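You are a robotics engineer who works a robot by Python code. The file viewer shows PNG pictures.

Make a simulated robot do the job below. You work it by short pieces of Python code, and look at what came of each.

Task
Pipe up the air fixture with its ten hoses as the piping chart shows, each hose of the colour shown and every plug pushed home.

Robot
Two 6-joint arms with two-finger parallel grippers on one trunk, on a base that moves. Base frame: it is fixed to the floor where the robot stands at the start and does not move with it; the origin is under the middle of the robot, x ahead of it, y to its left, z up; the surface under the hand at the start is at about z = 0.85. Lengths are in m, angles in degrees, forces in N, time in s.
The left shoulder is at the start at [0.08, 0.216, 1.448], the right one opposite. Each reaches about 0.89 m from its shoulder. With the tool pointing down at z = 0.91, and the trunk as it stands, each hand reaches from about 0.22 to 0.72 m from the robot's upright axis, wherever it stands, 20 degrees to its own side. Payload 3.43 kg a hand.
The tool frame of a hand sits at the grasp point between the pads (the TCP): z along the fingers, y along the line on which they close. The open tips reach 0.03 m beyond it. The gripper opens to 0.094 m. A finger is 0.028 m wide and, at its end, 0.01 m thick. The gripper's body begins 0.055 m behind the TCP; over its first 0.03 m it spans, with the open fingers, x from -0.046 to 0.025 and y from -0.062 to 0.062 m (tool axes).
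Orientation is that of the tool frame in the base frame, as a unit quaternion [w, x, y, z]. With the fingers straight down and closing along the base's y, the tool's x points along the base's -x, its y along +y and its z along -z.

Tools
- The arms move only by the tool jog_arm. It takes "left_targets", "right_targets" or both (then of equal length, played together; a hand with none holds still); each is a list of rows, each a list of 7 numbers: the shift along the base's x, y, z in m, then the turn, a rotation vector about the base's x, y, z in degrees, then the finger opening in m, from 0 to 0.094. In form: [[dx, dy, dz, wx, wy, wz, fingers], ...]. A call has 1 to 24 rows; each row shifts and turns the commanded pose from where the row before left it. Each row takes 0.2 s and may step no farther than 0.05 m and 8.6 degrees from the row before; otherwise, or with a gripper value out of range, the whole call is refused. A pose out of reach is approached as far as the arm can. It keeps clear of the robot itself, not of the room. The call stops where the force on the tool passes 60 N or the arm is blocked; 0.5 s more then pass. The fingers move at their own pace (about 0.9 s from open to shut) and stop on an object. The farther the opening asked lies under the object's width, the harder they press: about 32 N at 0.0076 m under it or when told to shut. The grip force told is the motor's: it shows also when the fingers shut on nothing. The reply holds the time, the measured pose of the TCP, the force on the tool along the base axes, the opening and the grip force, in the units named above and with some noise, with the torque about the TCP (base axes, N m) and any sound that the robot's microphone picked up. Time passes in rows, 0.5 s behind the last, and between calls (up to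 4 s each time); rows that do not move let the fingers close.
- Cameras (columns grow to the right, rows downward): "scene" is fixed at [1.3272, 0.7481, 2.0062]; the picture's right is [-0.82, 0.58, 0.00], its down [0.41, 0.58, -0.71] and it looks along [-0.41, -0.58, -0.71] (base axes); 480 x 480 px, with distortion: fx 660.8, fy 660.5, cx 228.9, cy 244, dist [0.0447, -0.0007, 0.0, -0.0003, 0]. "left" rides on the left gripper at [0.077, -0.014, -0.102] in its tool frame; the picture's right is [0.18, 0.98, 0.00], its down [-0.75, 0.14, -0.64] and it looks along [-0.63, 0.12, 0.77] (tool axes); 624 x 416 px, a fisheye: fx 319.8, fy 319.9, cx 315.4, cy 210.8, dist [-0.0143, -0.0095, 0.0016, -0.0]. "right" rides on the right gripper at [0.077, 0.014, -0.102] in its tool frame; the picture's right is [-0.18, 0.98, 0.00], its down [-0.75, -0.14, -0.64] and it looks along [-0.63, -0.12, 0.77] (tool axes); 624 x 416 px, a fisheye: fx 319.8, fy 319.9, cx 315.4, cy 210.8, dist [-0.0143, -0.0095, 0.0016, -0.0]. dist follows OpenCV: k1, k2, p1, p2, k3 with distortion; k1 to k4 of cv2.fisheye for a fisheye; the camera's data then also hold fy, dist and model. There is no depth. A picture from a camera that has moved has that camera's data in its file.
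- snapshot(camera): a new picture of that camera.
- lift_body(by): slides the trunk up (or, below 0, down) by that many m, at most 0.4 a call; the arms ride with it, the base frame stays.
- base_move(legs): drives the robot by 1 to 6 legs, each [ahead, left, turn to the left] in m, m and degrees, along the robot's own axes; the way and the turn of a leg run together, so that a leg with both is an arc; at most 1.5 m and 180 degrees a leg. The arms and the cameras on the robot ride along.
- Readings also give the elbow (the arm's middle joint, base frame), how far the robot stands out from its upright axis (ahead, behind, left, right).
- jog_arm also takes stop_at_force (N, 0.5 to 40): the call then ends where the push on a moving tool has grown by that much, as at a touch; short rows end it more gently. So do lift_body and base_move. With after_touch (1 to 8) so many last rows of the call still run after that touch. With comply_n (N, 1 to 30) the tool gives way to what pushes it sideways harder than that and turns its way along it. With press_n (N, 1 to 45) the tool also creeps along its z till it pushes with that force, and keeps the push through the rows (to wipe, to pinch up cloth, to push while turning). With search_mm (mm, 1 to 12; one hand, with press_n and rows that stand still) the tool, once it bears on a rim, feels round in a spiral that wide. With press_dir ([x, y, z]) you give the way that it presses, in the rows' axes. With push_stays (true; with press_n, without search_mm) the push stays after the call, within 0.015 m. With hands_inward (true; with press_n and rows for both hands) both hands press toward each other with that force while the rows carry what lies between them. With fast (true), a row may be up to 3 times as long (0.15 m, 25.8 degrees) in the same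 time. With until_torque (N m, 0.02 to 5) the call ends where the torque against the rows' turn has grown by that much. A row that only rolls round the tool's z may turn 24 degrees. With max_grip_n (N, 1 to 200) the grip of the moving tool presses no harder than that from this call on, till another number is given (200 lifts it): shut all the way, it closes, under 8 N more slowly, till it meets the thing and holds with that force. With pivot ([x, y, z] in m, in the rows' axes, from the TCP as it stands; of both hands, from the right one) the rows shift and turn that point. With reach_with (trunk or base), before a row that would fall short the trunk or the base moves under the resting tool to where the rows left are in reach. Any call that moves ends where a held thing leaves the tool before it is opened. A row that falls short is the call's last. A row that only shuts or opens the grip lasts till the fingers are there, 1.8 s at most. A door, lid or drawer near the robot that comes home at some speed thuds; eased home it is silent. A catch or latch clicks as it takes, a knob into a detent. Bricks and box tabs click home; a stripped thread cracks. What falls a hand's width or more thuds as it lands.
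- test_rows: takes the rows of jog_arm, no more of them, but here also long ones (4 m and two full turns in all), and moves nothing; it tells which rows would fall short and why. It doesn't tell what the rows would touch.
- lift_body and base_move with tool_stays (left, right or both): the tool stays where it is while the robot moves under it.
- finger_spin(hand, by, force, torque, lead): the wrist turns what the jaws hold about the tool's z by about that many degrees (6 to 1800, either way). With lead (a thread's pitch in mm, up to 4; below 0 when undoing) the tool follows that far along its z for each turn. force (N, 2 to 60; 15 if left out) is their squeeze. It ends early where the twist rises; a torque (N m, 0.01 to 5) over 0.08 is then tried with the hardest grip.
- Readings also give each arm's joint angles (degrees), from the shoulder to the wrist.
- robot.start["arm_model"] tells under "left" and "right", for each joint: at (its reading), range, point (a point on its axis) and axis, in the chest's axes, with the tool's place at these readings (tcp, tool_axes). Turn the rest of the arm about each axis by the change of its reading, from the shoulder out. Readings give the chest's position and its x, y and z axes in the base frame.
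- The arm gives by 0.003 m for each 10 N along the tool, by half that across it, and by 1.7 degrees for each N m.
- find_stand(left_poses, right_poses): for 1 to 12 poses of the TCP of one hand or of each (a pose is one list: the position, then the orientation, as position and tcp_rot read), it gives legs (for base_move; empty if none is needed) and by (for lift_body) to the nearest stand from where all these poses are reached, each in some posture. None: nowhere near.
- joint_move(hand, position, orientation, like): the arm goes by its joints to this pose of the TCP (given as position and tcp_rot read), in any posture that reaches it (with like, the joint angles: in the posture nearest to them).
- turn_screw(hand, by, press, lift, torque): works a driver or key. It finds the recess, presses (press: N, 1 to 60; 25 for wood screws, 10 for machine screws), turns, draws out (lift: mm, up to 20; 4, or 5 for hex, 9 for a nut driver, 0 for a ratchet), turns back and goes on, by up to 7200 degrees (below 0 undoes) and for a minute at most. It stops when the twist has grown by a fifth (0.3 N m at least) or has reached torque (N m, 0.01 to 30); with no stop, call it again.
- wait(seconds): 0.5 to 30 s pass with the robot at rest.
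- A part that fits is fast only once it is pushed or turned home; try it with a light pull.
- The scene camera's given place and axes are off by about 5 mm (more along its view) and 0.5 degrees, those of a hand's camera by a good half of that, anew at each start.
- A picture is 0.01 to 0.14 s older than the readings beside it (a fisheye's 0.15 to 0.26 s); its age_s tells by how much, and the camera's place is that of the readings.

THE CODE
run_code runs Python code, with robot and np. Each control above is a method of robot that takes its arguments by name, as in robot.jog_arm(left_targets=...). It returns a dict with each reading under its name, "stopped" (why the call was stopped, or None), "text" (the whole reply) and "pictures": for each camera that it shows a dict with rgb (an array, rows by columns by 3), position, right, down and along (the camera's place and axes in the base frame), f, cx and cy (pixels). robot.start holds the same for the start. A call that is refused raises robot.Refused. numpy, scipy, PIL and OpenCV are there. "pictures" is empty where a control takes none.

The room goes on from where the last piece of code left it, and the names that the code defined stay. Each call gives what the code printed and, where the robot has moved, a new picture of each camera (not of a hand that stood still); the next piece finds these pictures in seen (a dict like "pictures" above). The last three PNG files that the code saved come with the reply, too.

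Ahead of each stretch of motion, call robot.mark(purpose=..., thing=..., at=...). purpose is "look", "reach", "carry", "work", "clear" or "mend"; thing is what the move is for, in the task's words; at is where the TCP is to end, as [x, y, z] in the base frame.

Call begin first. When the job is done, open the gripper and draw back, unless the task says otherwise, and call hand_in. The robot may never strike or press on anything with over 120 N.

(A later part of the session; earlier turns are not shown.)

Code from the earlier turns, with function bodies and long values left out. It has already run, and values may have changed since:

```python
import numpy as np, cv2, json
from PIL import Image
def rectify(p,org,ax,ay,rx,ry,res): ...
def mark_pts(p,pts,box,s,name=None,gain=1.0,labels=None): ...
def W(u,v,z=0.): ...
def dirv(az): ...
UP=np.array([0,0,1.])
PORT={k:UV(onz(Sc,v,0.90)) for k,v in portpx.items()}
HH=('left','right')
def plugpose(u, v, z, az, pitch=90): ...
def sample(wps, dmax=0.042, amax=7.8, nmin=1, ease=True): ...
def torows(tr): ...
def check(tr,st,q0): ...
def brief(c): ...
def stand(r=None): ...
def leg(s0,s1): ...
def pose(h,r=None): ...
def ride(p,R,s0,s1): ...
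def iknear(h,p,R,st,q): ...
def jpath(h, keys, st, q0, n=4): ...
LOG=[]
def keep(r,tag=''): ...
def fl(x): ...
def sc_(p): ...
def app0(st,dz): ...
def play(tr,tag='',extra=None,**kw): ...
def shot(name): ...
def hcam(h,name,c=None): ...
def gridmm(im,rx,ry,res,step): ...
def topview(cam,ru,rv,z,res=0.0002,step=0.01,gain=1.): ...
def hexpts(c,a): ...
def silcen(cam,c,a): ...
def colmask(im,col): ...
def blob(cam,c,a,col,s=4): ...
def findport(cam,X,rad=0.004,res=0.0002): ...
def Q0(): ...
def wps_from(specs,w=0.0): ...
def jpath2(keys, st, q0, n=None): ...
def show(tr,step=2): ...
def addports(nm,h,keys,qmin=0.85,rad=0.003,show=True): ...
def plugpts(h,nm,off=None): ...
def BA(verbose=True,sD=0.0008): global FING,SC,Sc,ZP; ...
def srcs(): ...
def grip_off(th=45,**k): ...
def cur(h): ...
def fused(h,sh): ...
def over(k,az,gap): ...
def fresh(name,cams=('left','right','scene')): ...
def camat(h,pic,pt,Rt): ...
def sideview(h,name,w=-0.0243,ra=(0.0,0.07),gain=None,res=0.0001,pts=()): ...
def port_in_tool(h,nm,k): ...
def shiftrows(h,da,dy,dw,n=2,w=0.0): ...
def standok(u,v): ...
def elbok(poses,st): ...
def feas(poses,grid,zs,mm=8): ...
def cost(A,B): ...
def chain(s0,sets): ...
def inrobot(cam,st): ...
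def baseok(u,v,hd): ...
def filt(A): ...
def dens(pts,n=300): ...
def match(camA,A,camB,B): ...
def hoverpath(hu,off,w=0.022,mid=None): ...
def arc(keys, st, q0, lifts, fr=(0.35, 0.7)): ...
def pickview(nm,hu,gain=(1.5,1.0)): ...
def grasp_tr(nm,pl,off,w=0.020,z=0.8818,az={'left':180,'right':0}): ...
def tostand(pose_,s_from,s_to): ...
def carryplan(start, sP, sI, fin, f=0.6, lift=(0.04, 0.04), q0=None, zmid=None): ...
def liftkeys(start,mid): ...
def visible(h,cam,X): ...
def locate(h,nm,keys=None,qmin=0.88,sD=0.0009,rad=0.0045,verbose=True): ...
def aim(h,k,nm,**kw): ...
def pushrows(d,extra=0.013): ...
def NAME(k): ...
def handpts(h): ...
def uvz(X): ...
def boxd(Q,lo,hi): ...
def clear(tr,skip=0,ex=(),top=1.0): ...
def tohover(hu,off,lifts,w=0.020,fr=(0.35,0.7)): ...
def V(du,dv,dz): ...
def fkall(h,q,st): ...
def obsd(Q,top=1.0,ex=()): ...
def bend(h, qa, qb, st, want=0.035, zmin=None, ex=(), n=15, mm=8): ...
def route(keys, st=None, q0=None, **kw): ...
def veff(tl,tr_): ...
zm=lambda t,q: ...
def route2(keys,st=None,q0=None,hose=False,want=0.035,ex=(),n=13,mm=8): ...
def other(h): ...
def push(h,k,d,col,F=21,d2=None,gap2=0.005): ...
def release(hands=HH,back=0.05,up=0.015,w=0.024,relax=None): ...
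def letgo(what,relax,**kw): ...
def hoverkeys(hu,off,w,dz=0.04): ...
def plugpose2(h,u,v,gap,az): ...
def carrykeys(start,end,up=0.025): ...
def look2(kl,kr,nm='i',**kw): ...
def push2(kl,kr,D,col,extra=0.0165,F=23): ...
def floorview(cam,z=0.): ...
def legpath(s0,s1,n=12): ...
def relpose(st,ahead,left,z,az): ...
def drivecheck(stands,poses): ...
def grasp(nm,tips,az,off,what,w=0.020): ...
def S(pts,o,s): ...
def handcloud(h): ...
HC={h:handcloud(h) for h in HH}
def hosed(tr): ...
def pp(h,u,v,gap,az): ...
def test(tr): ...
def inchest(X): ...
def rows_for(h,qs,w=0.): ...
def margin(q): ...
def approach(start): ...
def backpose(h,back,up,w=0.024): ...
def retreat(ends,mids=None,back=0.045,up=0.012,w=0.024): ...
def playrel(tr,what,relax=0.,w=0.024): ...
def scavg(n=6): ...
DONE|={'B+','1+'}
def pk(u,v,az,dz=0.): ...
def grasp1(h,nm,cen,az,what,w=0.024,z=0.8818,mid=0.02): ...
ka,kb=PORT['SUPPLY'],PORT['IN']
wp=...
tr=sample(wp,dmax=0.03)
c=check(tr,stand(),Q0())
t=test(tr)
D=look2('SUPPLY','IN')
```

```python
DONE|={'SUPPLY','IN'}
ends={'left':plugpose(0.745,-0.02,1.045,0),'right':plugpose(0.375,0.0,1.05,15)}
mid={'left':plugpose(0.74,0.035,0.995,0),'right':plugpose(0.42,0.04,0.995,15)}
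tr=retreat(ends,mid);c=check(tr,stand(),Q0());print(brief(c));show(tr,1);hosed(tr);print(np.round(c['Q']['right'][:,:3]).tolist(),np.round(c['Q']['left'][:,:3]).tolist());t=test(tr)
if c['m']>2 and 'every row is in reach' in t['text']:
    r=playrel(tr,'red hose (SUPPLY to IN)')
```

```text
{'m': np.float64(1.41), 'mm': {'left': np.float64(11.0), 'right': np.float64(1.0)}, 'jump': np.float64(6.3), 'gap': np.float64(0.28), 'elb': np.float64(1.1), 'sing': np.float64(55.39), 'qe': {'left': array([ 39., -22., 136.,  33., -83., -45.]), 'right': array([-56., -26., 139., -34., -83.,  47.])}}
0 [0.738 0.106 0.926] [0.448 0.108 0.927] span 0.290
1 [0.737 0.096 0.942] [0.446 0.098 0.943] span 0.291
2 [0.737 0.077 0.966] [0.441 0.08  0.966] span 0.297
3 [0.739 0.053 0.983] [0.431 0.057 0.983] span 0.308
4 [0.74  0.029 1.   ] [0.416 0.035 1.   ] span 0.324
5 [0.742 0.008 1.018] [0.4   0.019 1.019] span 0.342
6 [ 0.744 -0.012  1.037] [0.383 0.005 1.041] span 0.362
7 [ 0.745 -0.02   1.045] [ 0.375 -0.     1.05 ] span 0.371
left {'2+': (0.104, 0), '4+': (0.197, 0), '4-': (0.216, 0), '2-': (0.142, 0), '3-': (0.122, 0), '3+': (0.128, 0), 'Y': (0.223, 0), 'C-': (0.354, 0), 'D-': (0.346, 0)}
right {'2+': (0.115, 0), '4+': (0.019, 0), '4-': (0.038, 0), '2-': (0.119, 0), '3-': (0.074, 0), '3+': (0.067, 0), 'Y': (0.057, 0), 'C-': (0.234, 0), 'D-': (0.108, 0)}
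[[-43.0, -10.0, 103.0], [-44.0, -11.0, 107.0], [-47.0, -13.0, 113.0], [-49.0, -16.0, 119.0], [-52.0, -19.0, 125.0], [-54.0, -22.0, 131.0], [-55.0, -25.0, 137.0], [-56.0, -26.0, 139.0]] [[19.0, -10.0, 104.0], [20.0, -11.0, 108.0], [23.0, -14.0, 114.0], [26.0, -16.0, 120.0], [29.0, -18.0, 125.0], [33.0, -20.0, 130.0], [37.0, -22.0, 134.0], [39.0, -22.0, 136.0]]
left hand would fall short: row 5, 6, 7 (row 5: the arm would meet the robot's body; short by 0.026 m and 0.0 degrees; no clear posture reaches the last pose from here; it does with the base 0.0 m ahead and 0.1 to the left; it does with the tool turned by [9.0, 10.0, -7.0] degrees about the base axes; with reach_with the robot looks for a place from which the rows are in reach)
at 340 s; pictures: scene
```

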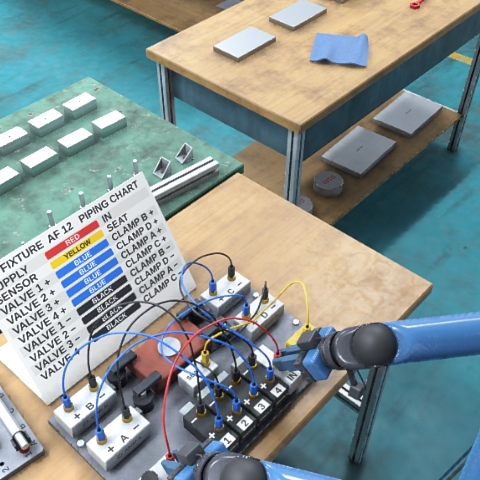

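```python
ends={'left':plugpose(0.815,0.02,1.11,-28),'right':plugpose(0.335,0.03,1.11,15)}
mid={'left':plugpose(0.757,0.052,1.01,-8),'right':plugpose(0.42,0.052,1.01,15)}
tr=retreat(ends,mid);c=check(tr,stand(),Q0());print(brief(c));show(tr,1);hosed(tr);t=test(tr)
dk=min(boxd(uvz(p+HC['left']@R.T),(0.7695,0.0945,0.8),(0.7975,0.1225,0.926)).min() for p,R in zip(tr['left'][0],tr['left'][1].as_matrix()));print('knob',dk)
if c['m']>2 and dk>0.008 and 'every row is in reach' in t['text']:
    r=playrel(tr,'red hose (SUPPLY to IN)')
```

```text
{'m': np.float64(-3.3), 'mm': {'left': np.float64(2.0), 'right': np.float64(-3.0)}, 'jump': np.float64(10.81), 'gap': np.float64(0.29), 'elb': np.float64(1.1), 'sing': np.float64(55.39), 'qe': {'left': array([  47.,    8.,  120.,   50., -113.,  -60.]), 'right': array([-40., -25., 150., -25., -87.,  29.])}}
0 [0.738 0.106 0.926] [0.448 0.108 0.927] span 0.290
1 [0.735 0.092 0.942] [0.446 0.095 0.943] span 0.289
2 [0.738 0.073 0.969] [0.439 0.076 0.97 ] span 0.298
3 [0.749 0.058 0.997] [0.428 0.058 0.997] span 0.321
4 [0.764 0.047 1.023] [0.411 0.049 1.023] span 0.353
5 [0.778 0.037 1.049] [0.392 0.043 1.049] span 0.386
6 [0.793 0.028 1.075] [0.37  0.038 1.075] span 0.423
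7 [0.808 0.022 1.1  ] [0.345 0.032 1.1  ] span 0.463
8 [0.815 0.02  1.11 ] [0.335 0.03  1.11 ] span 0.480
left {'2+': (0.104, 0), '4+': (0.197, 0), '4-': (0.216, 0), '2-': (0.142, 0), '3-': (0.122, 0), '3+': (0.128, 0), 'Y': (0.223, 0), 'C-': (0.354, 0), 'D-': (0.346, 0)}
right {'2+': (0.115, 0), '4+': (0.019, 0), '4-': (0.038, 0), '2-': (0.119, 0), '3-': (0.074, 0), '3+': (0.067, 0), 'Y': (0.057, 0), 'C-': (0.234, 0), 'D-': (0.108, 0)}
right hand would fall short: row 7, 8 (row 7: joint 3 at its end (1 is at the shoulder); short by 0.005 m and 0.0 degrees; no clear posture reaches the last pose from here; it does with the base -0.071 m ahead and 0.071 to the left; it does with the tool turned by [-5.0, 9.0, -11.0] degrees about the base axes; with reach_with the robot looks for a place from which the rows are in reach)
knob 0.012704953182179537
at 340 s; pictures: scene
```

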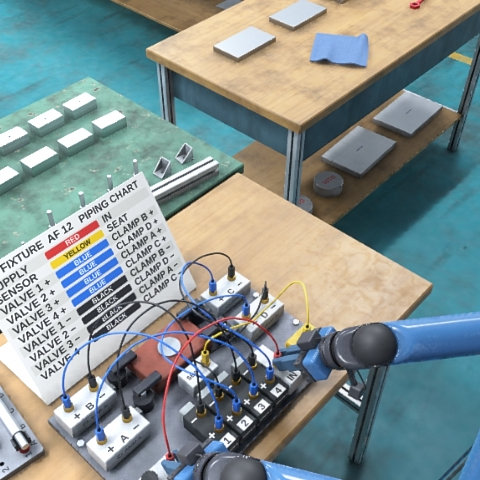

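```python
ends={'left':plugpose(0.738,0.042,1.02,-4),'right':plugpose(0.425,0.045,1.02,15)}
tr=retreat(ends);c=check(tr,stand(),Q0());print(brief(c));show(tr,1);t=test(tr)
dk=min(boxd(uvz(p+HC['left']@R.T),(0.7695,0.0945,0.8),(0.7975,0.1225,0.926)).min() for p,R in zip(tr['left'][0],tr['left'][1].as_matrix()));print('knob',dk)
if c['m']>2 and dk>0.008 and 'every row is in reach' in t['text']:
    r=playrel(tr,'red hose (SUPPLY to IN)')
    fresh('e1')
    if not r['stopped']:
        s0=stand();s1=(s0[0]-0.005,s0[1]-0.115,s0[2],s0[3])
        robot.mark(purpose='clear',thing='air fixture',at=fl(ride(*pose('left'),s0,s1)[0]))
        r=keep(robot.base_move(legs=[leg(s0,s1)]),'back')
```

```text
{'m': np.float64(6.51), 'mm': {'left': np.float64(21.0), 'right': np.float64(7.0)}, 'jump': np.float64(6.51), 'gap': np.float64(0.29), 'elb': np.float64(1.1), 'sing': np.float64(55.39), 'qe': {'left': array([ 29., -15., 126.,  30., -77., -42.]), 'right': array([-50., -16., 127., -32., -78.,  44.])}}
0 [0.738 0.106 0.926] [0.448 0.108 0.927] span 0.290
1 [0.737 0.095 0.939] [0.445 0.097 0.94 ] span 0.292
2 [0.737 0.078 0.963] [0.441 0.081 0.963] span 0.297
3 [0.738 0.062 0.986] [0.435 0.065 0.986] span 0.302
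4 [0.738 0.047 1.01 ] [0.428 0.05  1.01 ] span 0.310
5 [0.738 0.042 1.02 ] [0.425 0.045 1.02 ] span 0.313
every row is in reach
knob 0.012704953182179537
release t=342.7 stopped=None
  left uvz=[0.7401 0.0187 1.0319] F=[-0.1, 0.0, 0.1] w=0.0236 g=0.0 q=[ 28. -15. 126.  29. -78. -41.]
  right uvz=[0.4201 0.0239 1.0349] F=[0.0, -0.3, 0.2] w=0.0233 g=0.1 q=[-50. -16. 127. -31. -78.  44.]
  stand=[ 0.3619 -0.352  11.3422  1.4608]
  left joints allow a turn about the tool's z of: [130.0, -210.0]
  right joints allow a turn about the tool's z of: [120.0, -210.0]
  stops so far: 1
back t=344.5 stopped=None
  left uvz=[ 0.7346 -0.0985  1.0345] F=[-0.4, -0.2, -0.1] w=0.0236 g=0.1 q=[ 28. -15. 126.  29. -78. -41.]
  right uvz=[ 0.4141 -0.0934  1.0362] F=[0.2, 0.9, 0.1] w=0.0233 g=0.0 q=[-50. -16. 127. -31. -78.  44.]
  stand=[ 0.3571 -0.4698 11.3474  1.46  ]
  stops so far: 1
at 344 s; pictures: scene, right, left
```

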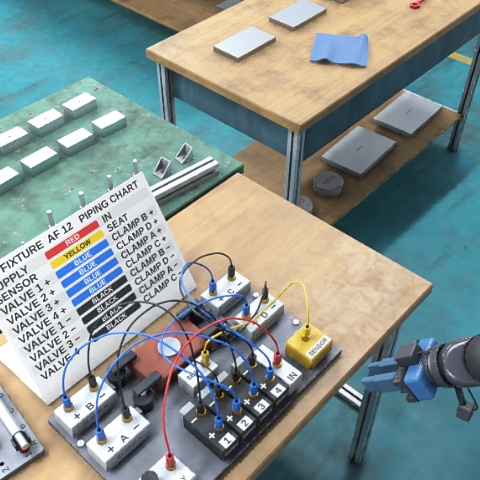

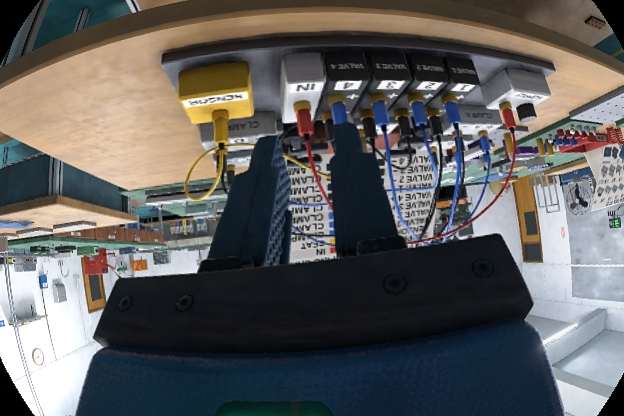

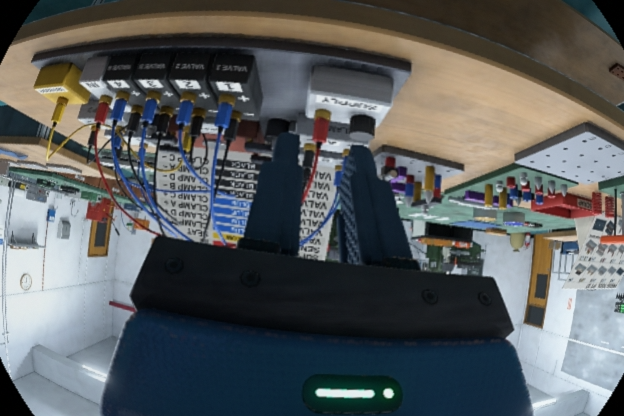

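```python
SCe=scavg(10)
ks=list(PORT)
_=mark_pts(SCe,np.array([W(PORT[k][0],PORT[k][1],0.941) for k in ks]),(0,170,360,480),4,'a.png',1.05,ks)
# close-ups of each plug from the best hand picture
src_={'SUPPLY':('left','e1'),'IN':('right','e1'),'SENSOR':('right','e1'),'1+':('left','e1'),'2+':('right','e1'),'3+':('right','e1'),'4+':('right','e1'),'1-':('left','e1'),'2-':('right','e1'),'3-':('right','f3'),'4-':('right','f5'),'SEAT':('right','f5'),'A-':('left','f5'),'A+':('left','f5'),'B-':('left','f5'),'B+':('left','f5'),'C-':('left','h11'),'C+':('left','h11'),'D-':('right','f4'),'D+':('left','h11')}
tiles=[]
for k,(h,nm) in src_.items():
    cam=hcam(h,nm);X=W(*PORT[k]);d=X-cam['position'];d[2]=0;d/=np.linalg.norm(d);ax=np.cross(d,UP)
    im=rectify(cam,X,ax,-UP,(-0.02,0.02),(-0.045,0.02),0.00025).astype(float);im=(255*np.clip(im/np.percentile(im,99),0,1)**0.7).astype(np.uint8).copy()
    cv2.putText(im,k,(3,16),0,0.55,(255,0,255),2);tiles.append(im)
Image.fromarray(np.vstack([np.hstack(tiles[:10]),np.hstack(tiles[10:])])).save('b.png')
Image.fromarray(np.vstack([mark_pts(hcam(h,'e1'),[],(0,0,624,250),2,None,1.3)[::-1,::-1] for h in HH])).save('c.png')
```

```text
at 344 s; pictures: a.png, b.png, c.png
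```

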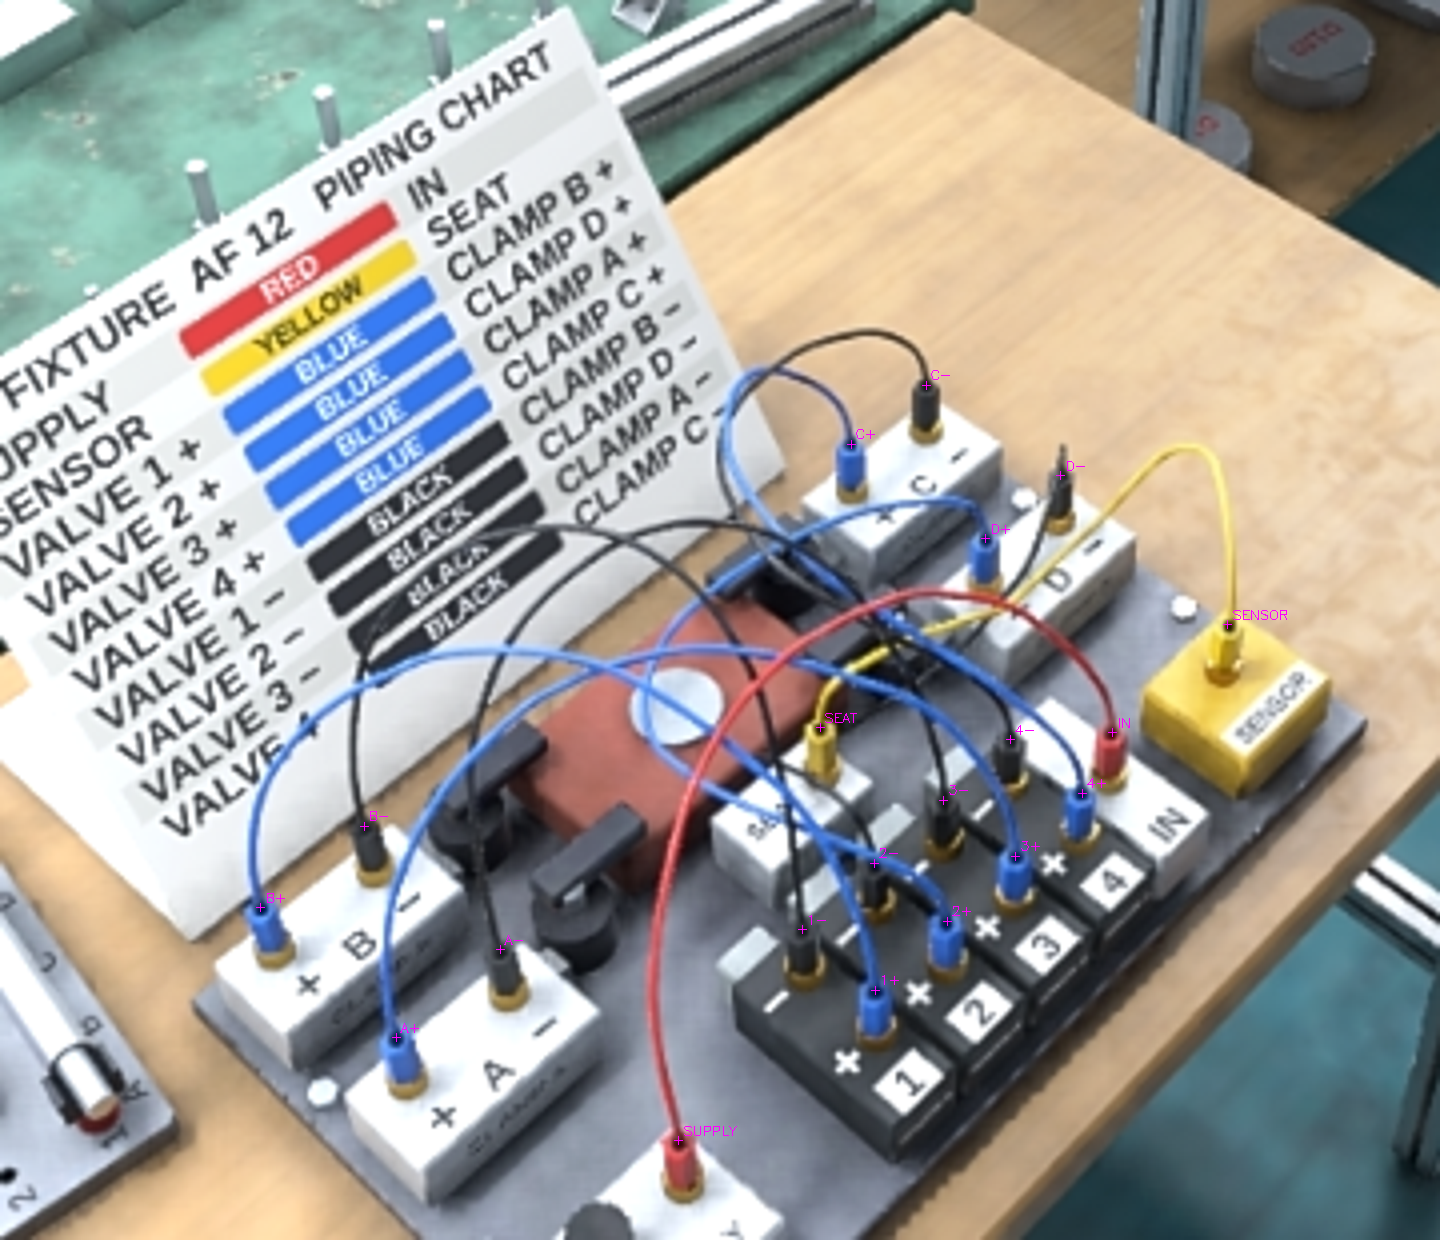

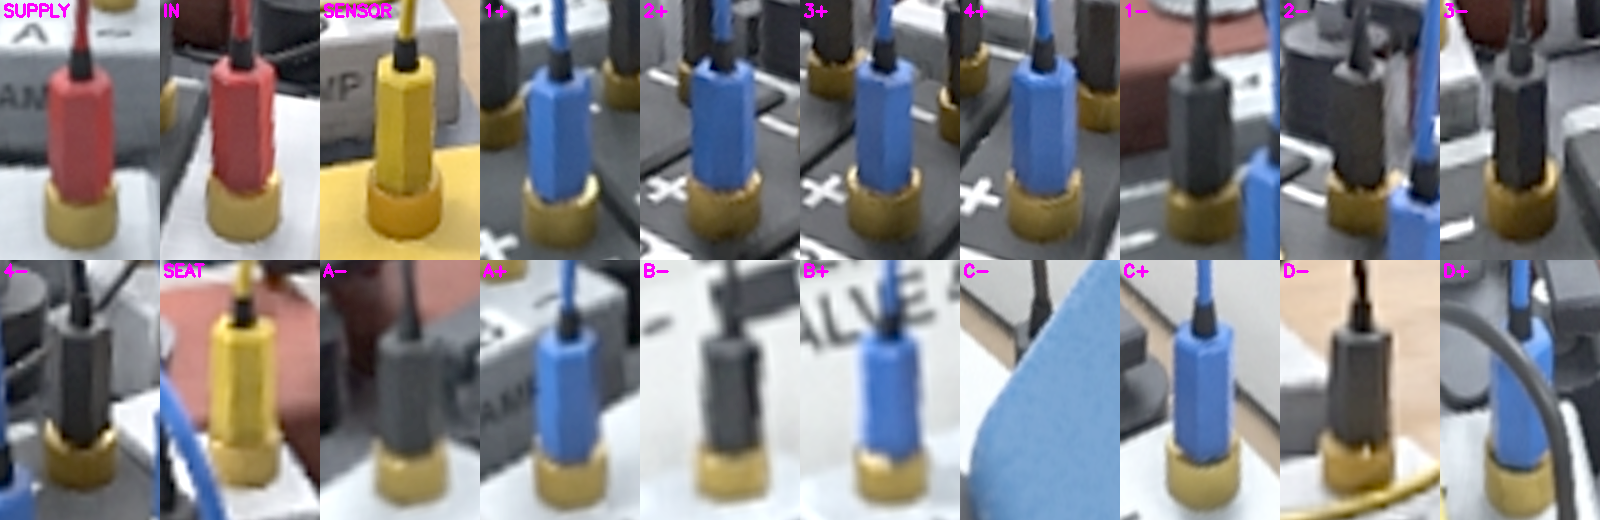

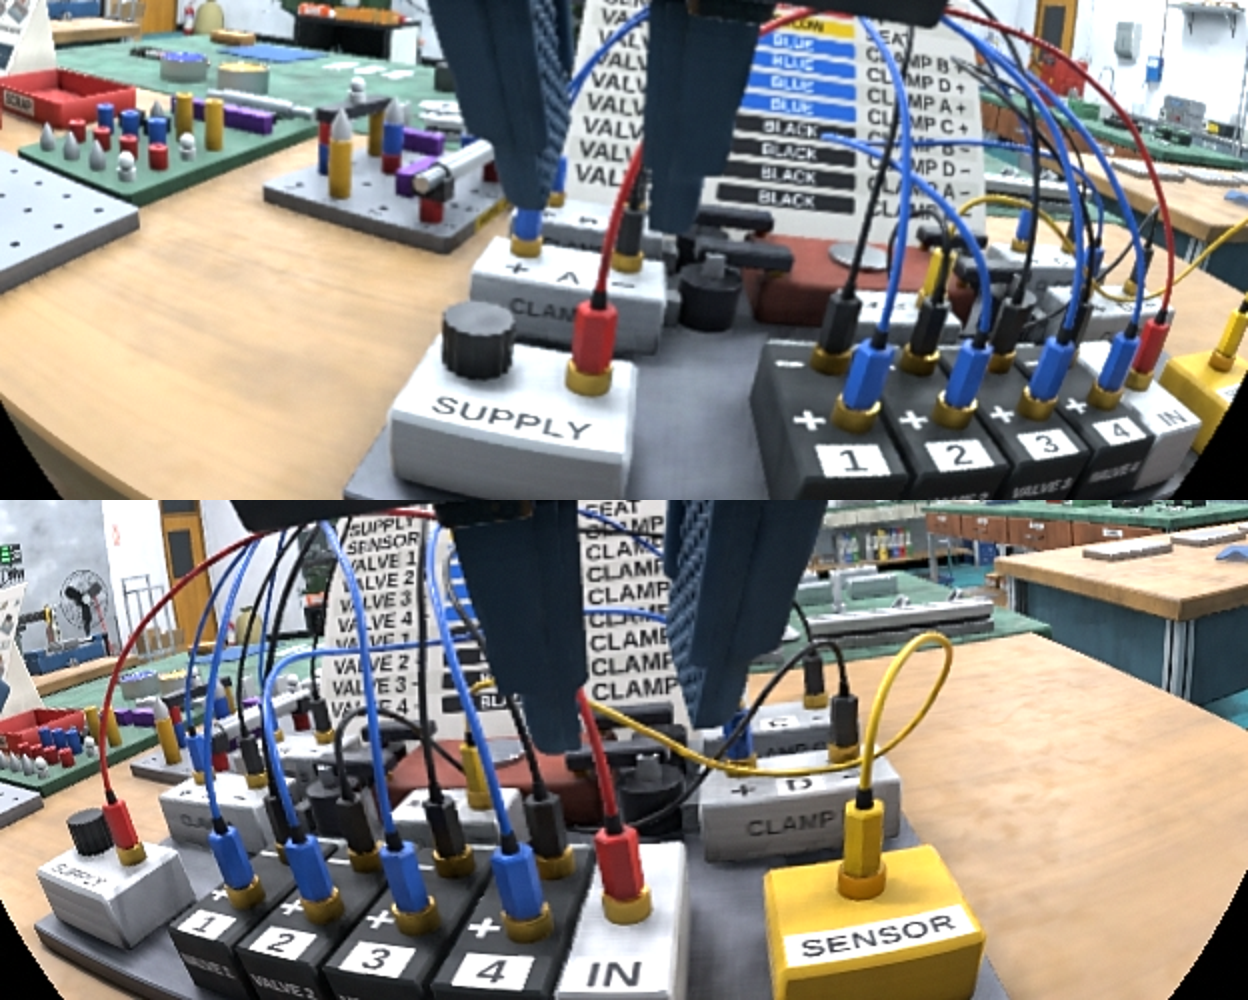

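```python
print([(t,rr.get('heard')) for t,rr in LOG if rr.get('heard')]);print(sum(str(rr.get('heard')).count('snap') for t,rr in LOG))
tiles=[]
for k,h,nm in[('C-','left','g'),('C+','left','g'),('D-','left','g'),('C-','right','e1'),('C-','right','f3'),('D+','right','f3')]:
    cam=hcam(h,nm);X=W(*PORT[k]);d=X-cam['position'];d[2]=0;d/=np.linalg.norm(d);ax=np.cross(d,UP)
    im=rectify(cam,X,ax,-UP,(-0.02,0.02),(-0.045,0.02),0.0002).astype(float);im=(255*np.clip(im/np.percentile(im,99),0,1)**0.7).astype(np.uint8).copy()
    cv2.putText(im,k,(3,16),0,0.55,(255,0,255),2);tiles.append(im)
Image.fromarray(np.hstack(tiles)).save('b.png')
```

```text
[('push', 'snap'), ('home', 'snap'), ('push', 'snap'), ('regrip', 'snap'), ('push 2+', 'snap'), ('push D+', 'snap'), ('push', 'snap, snap'), ('push', 'snap, snap'), ('push', 'snap, snap'), ('push', 'snap, snap'), ('push', 'snap, snap'), ('push', 'snap, snap'), ('push', 'snap, snap')]
20
at 344 s; pictures: b.png
```

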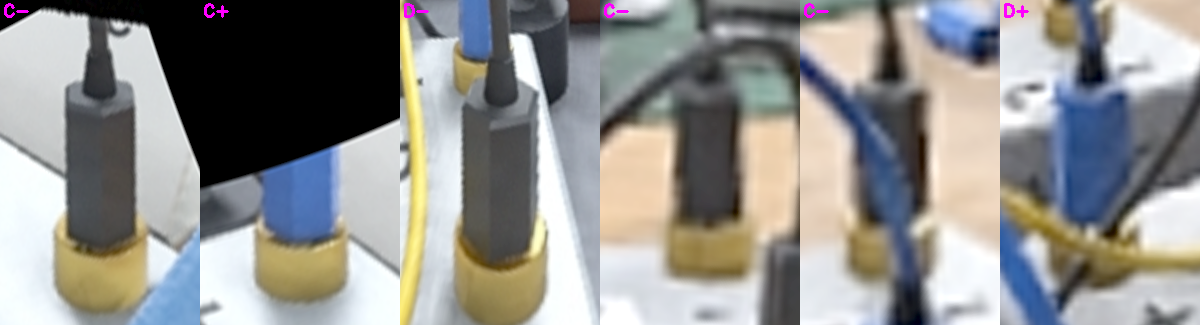

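Request:
hand_in()

```text
Handed in.
```

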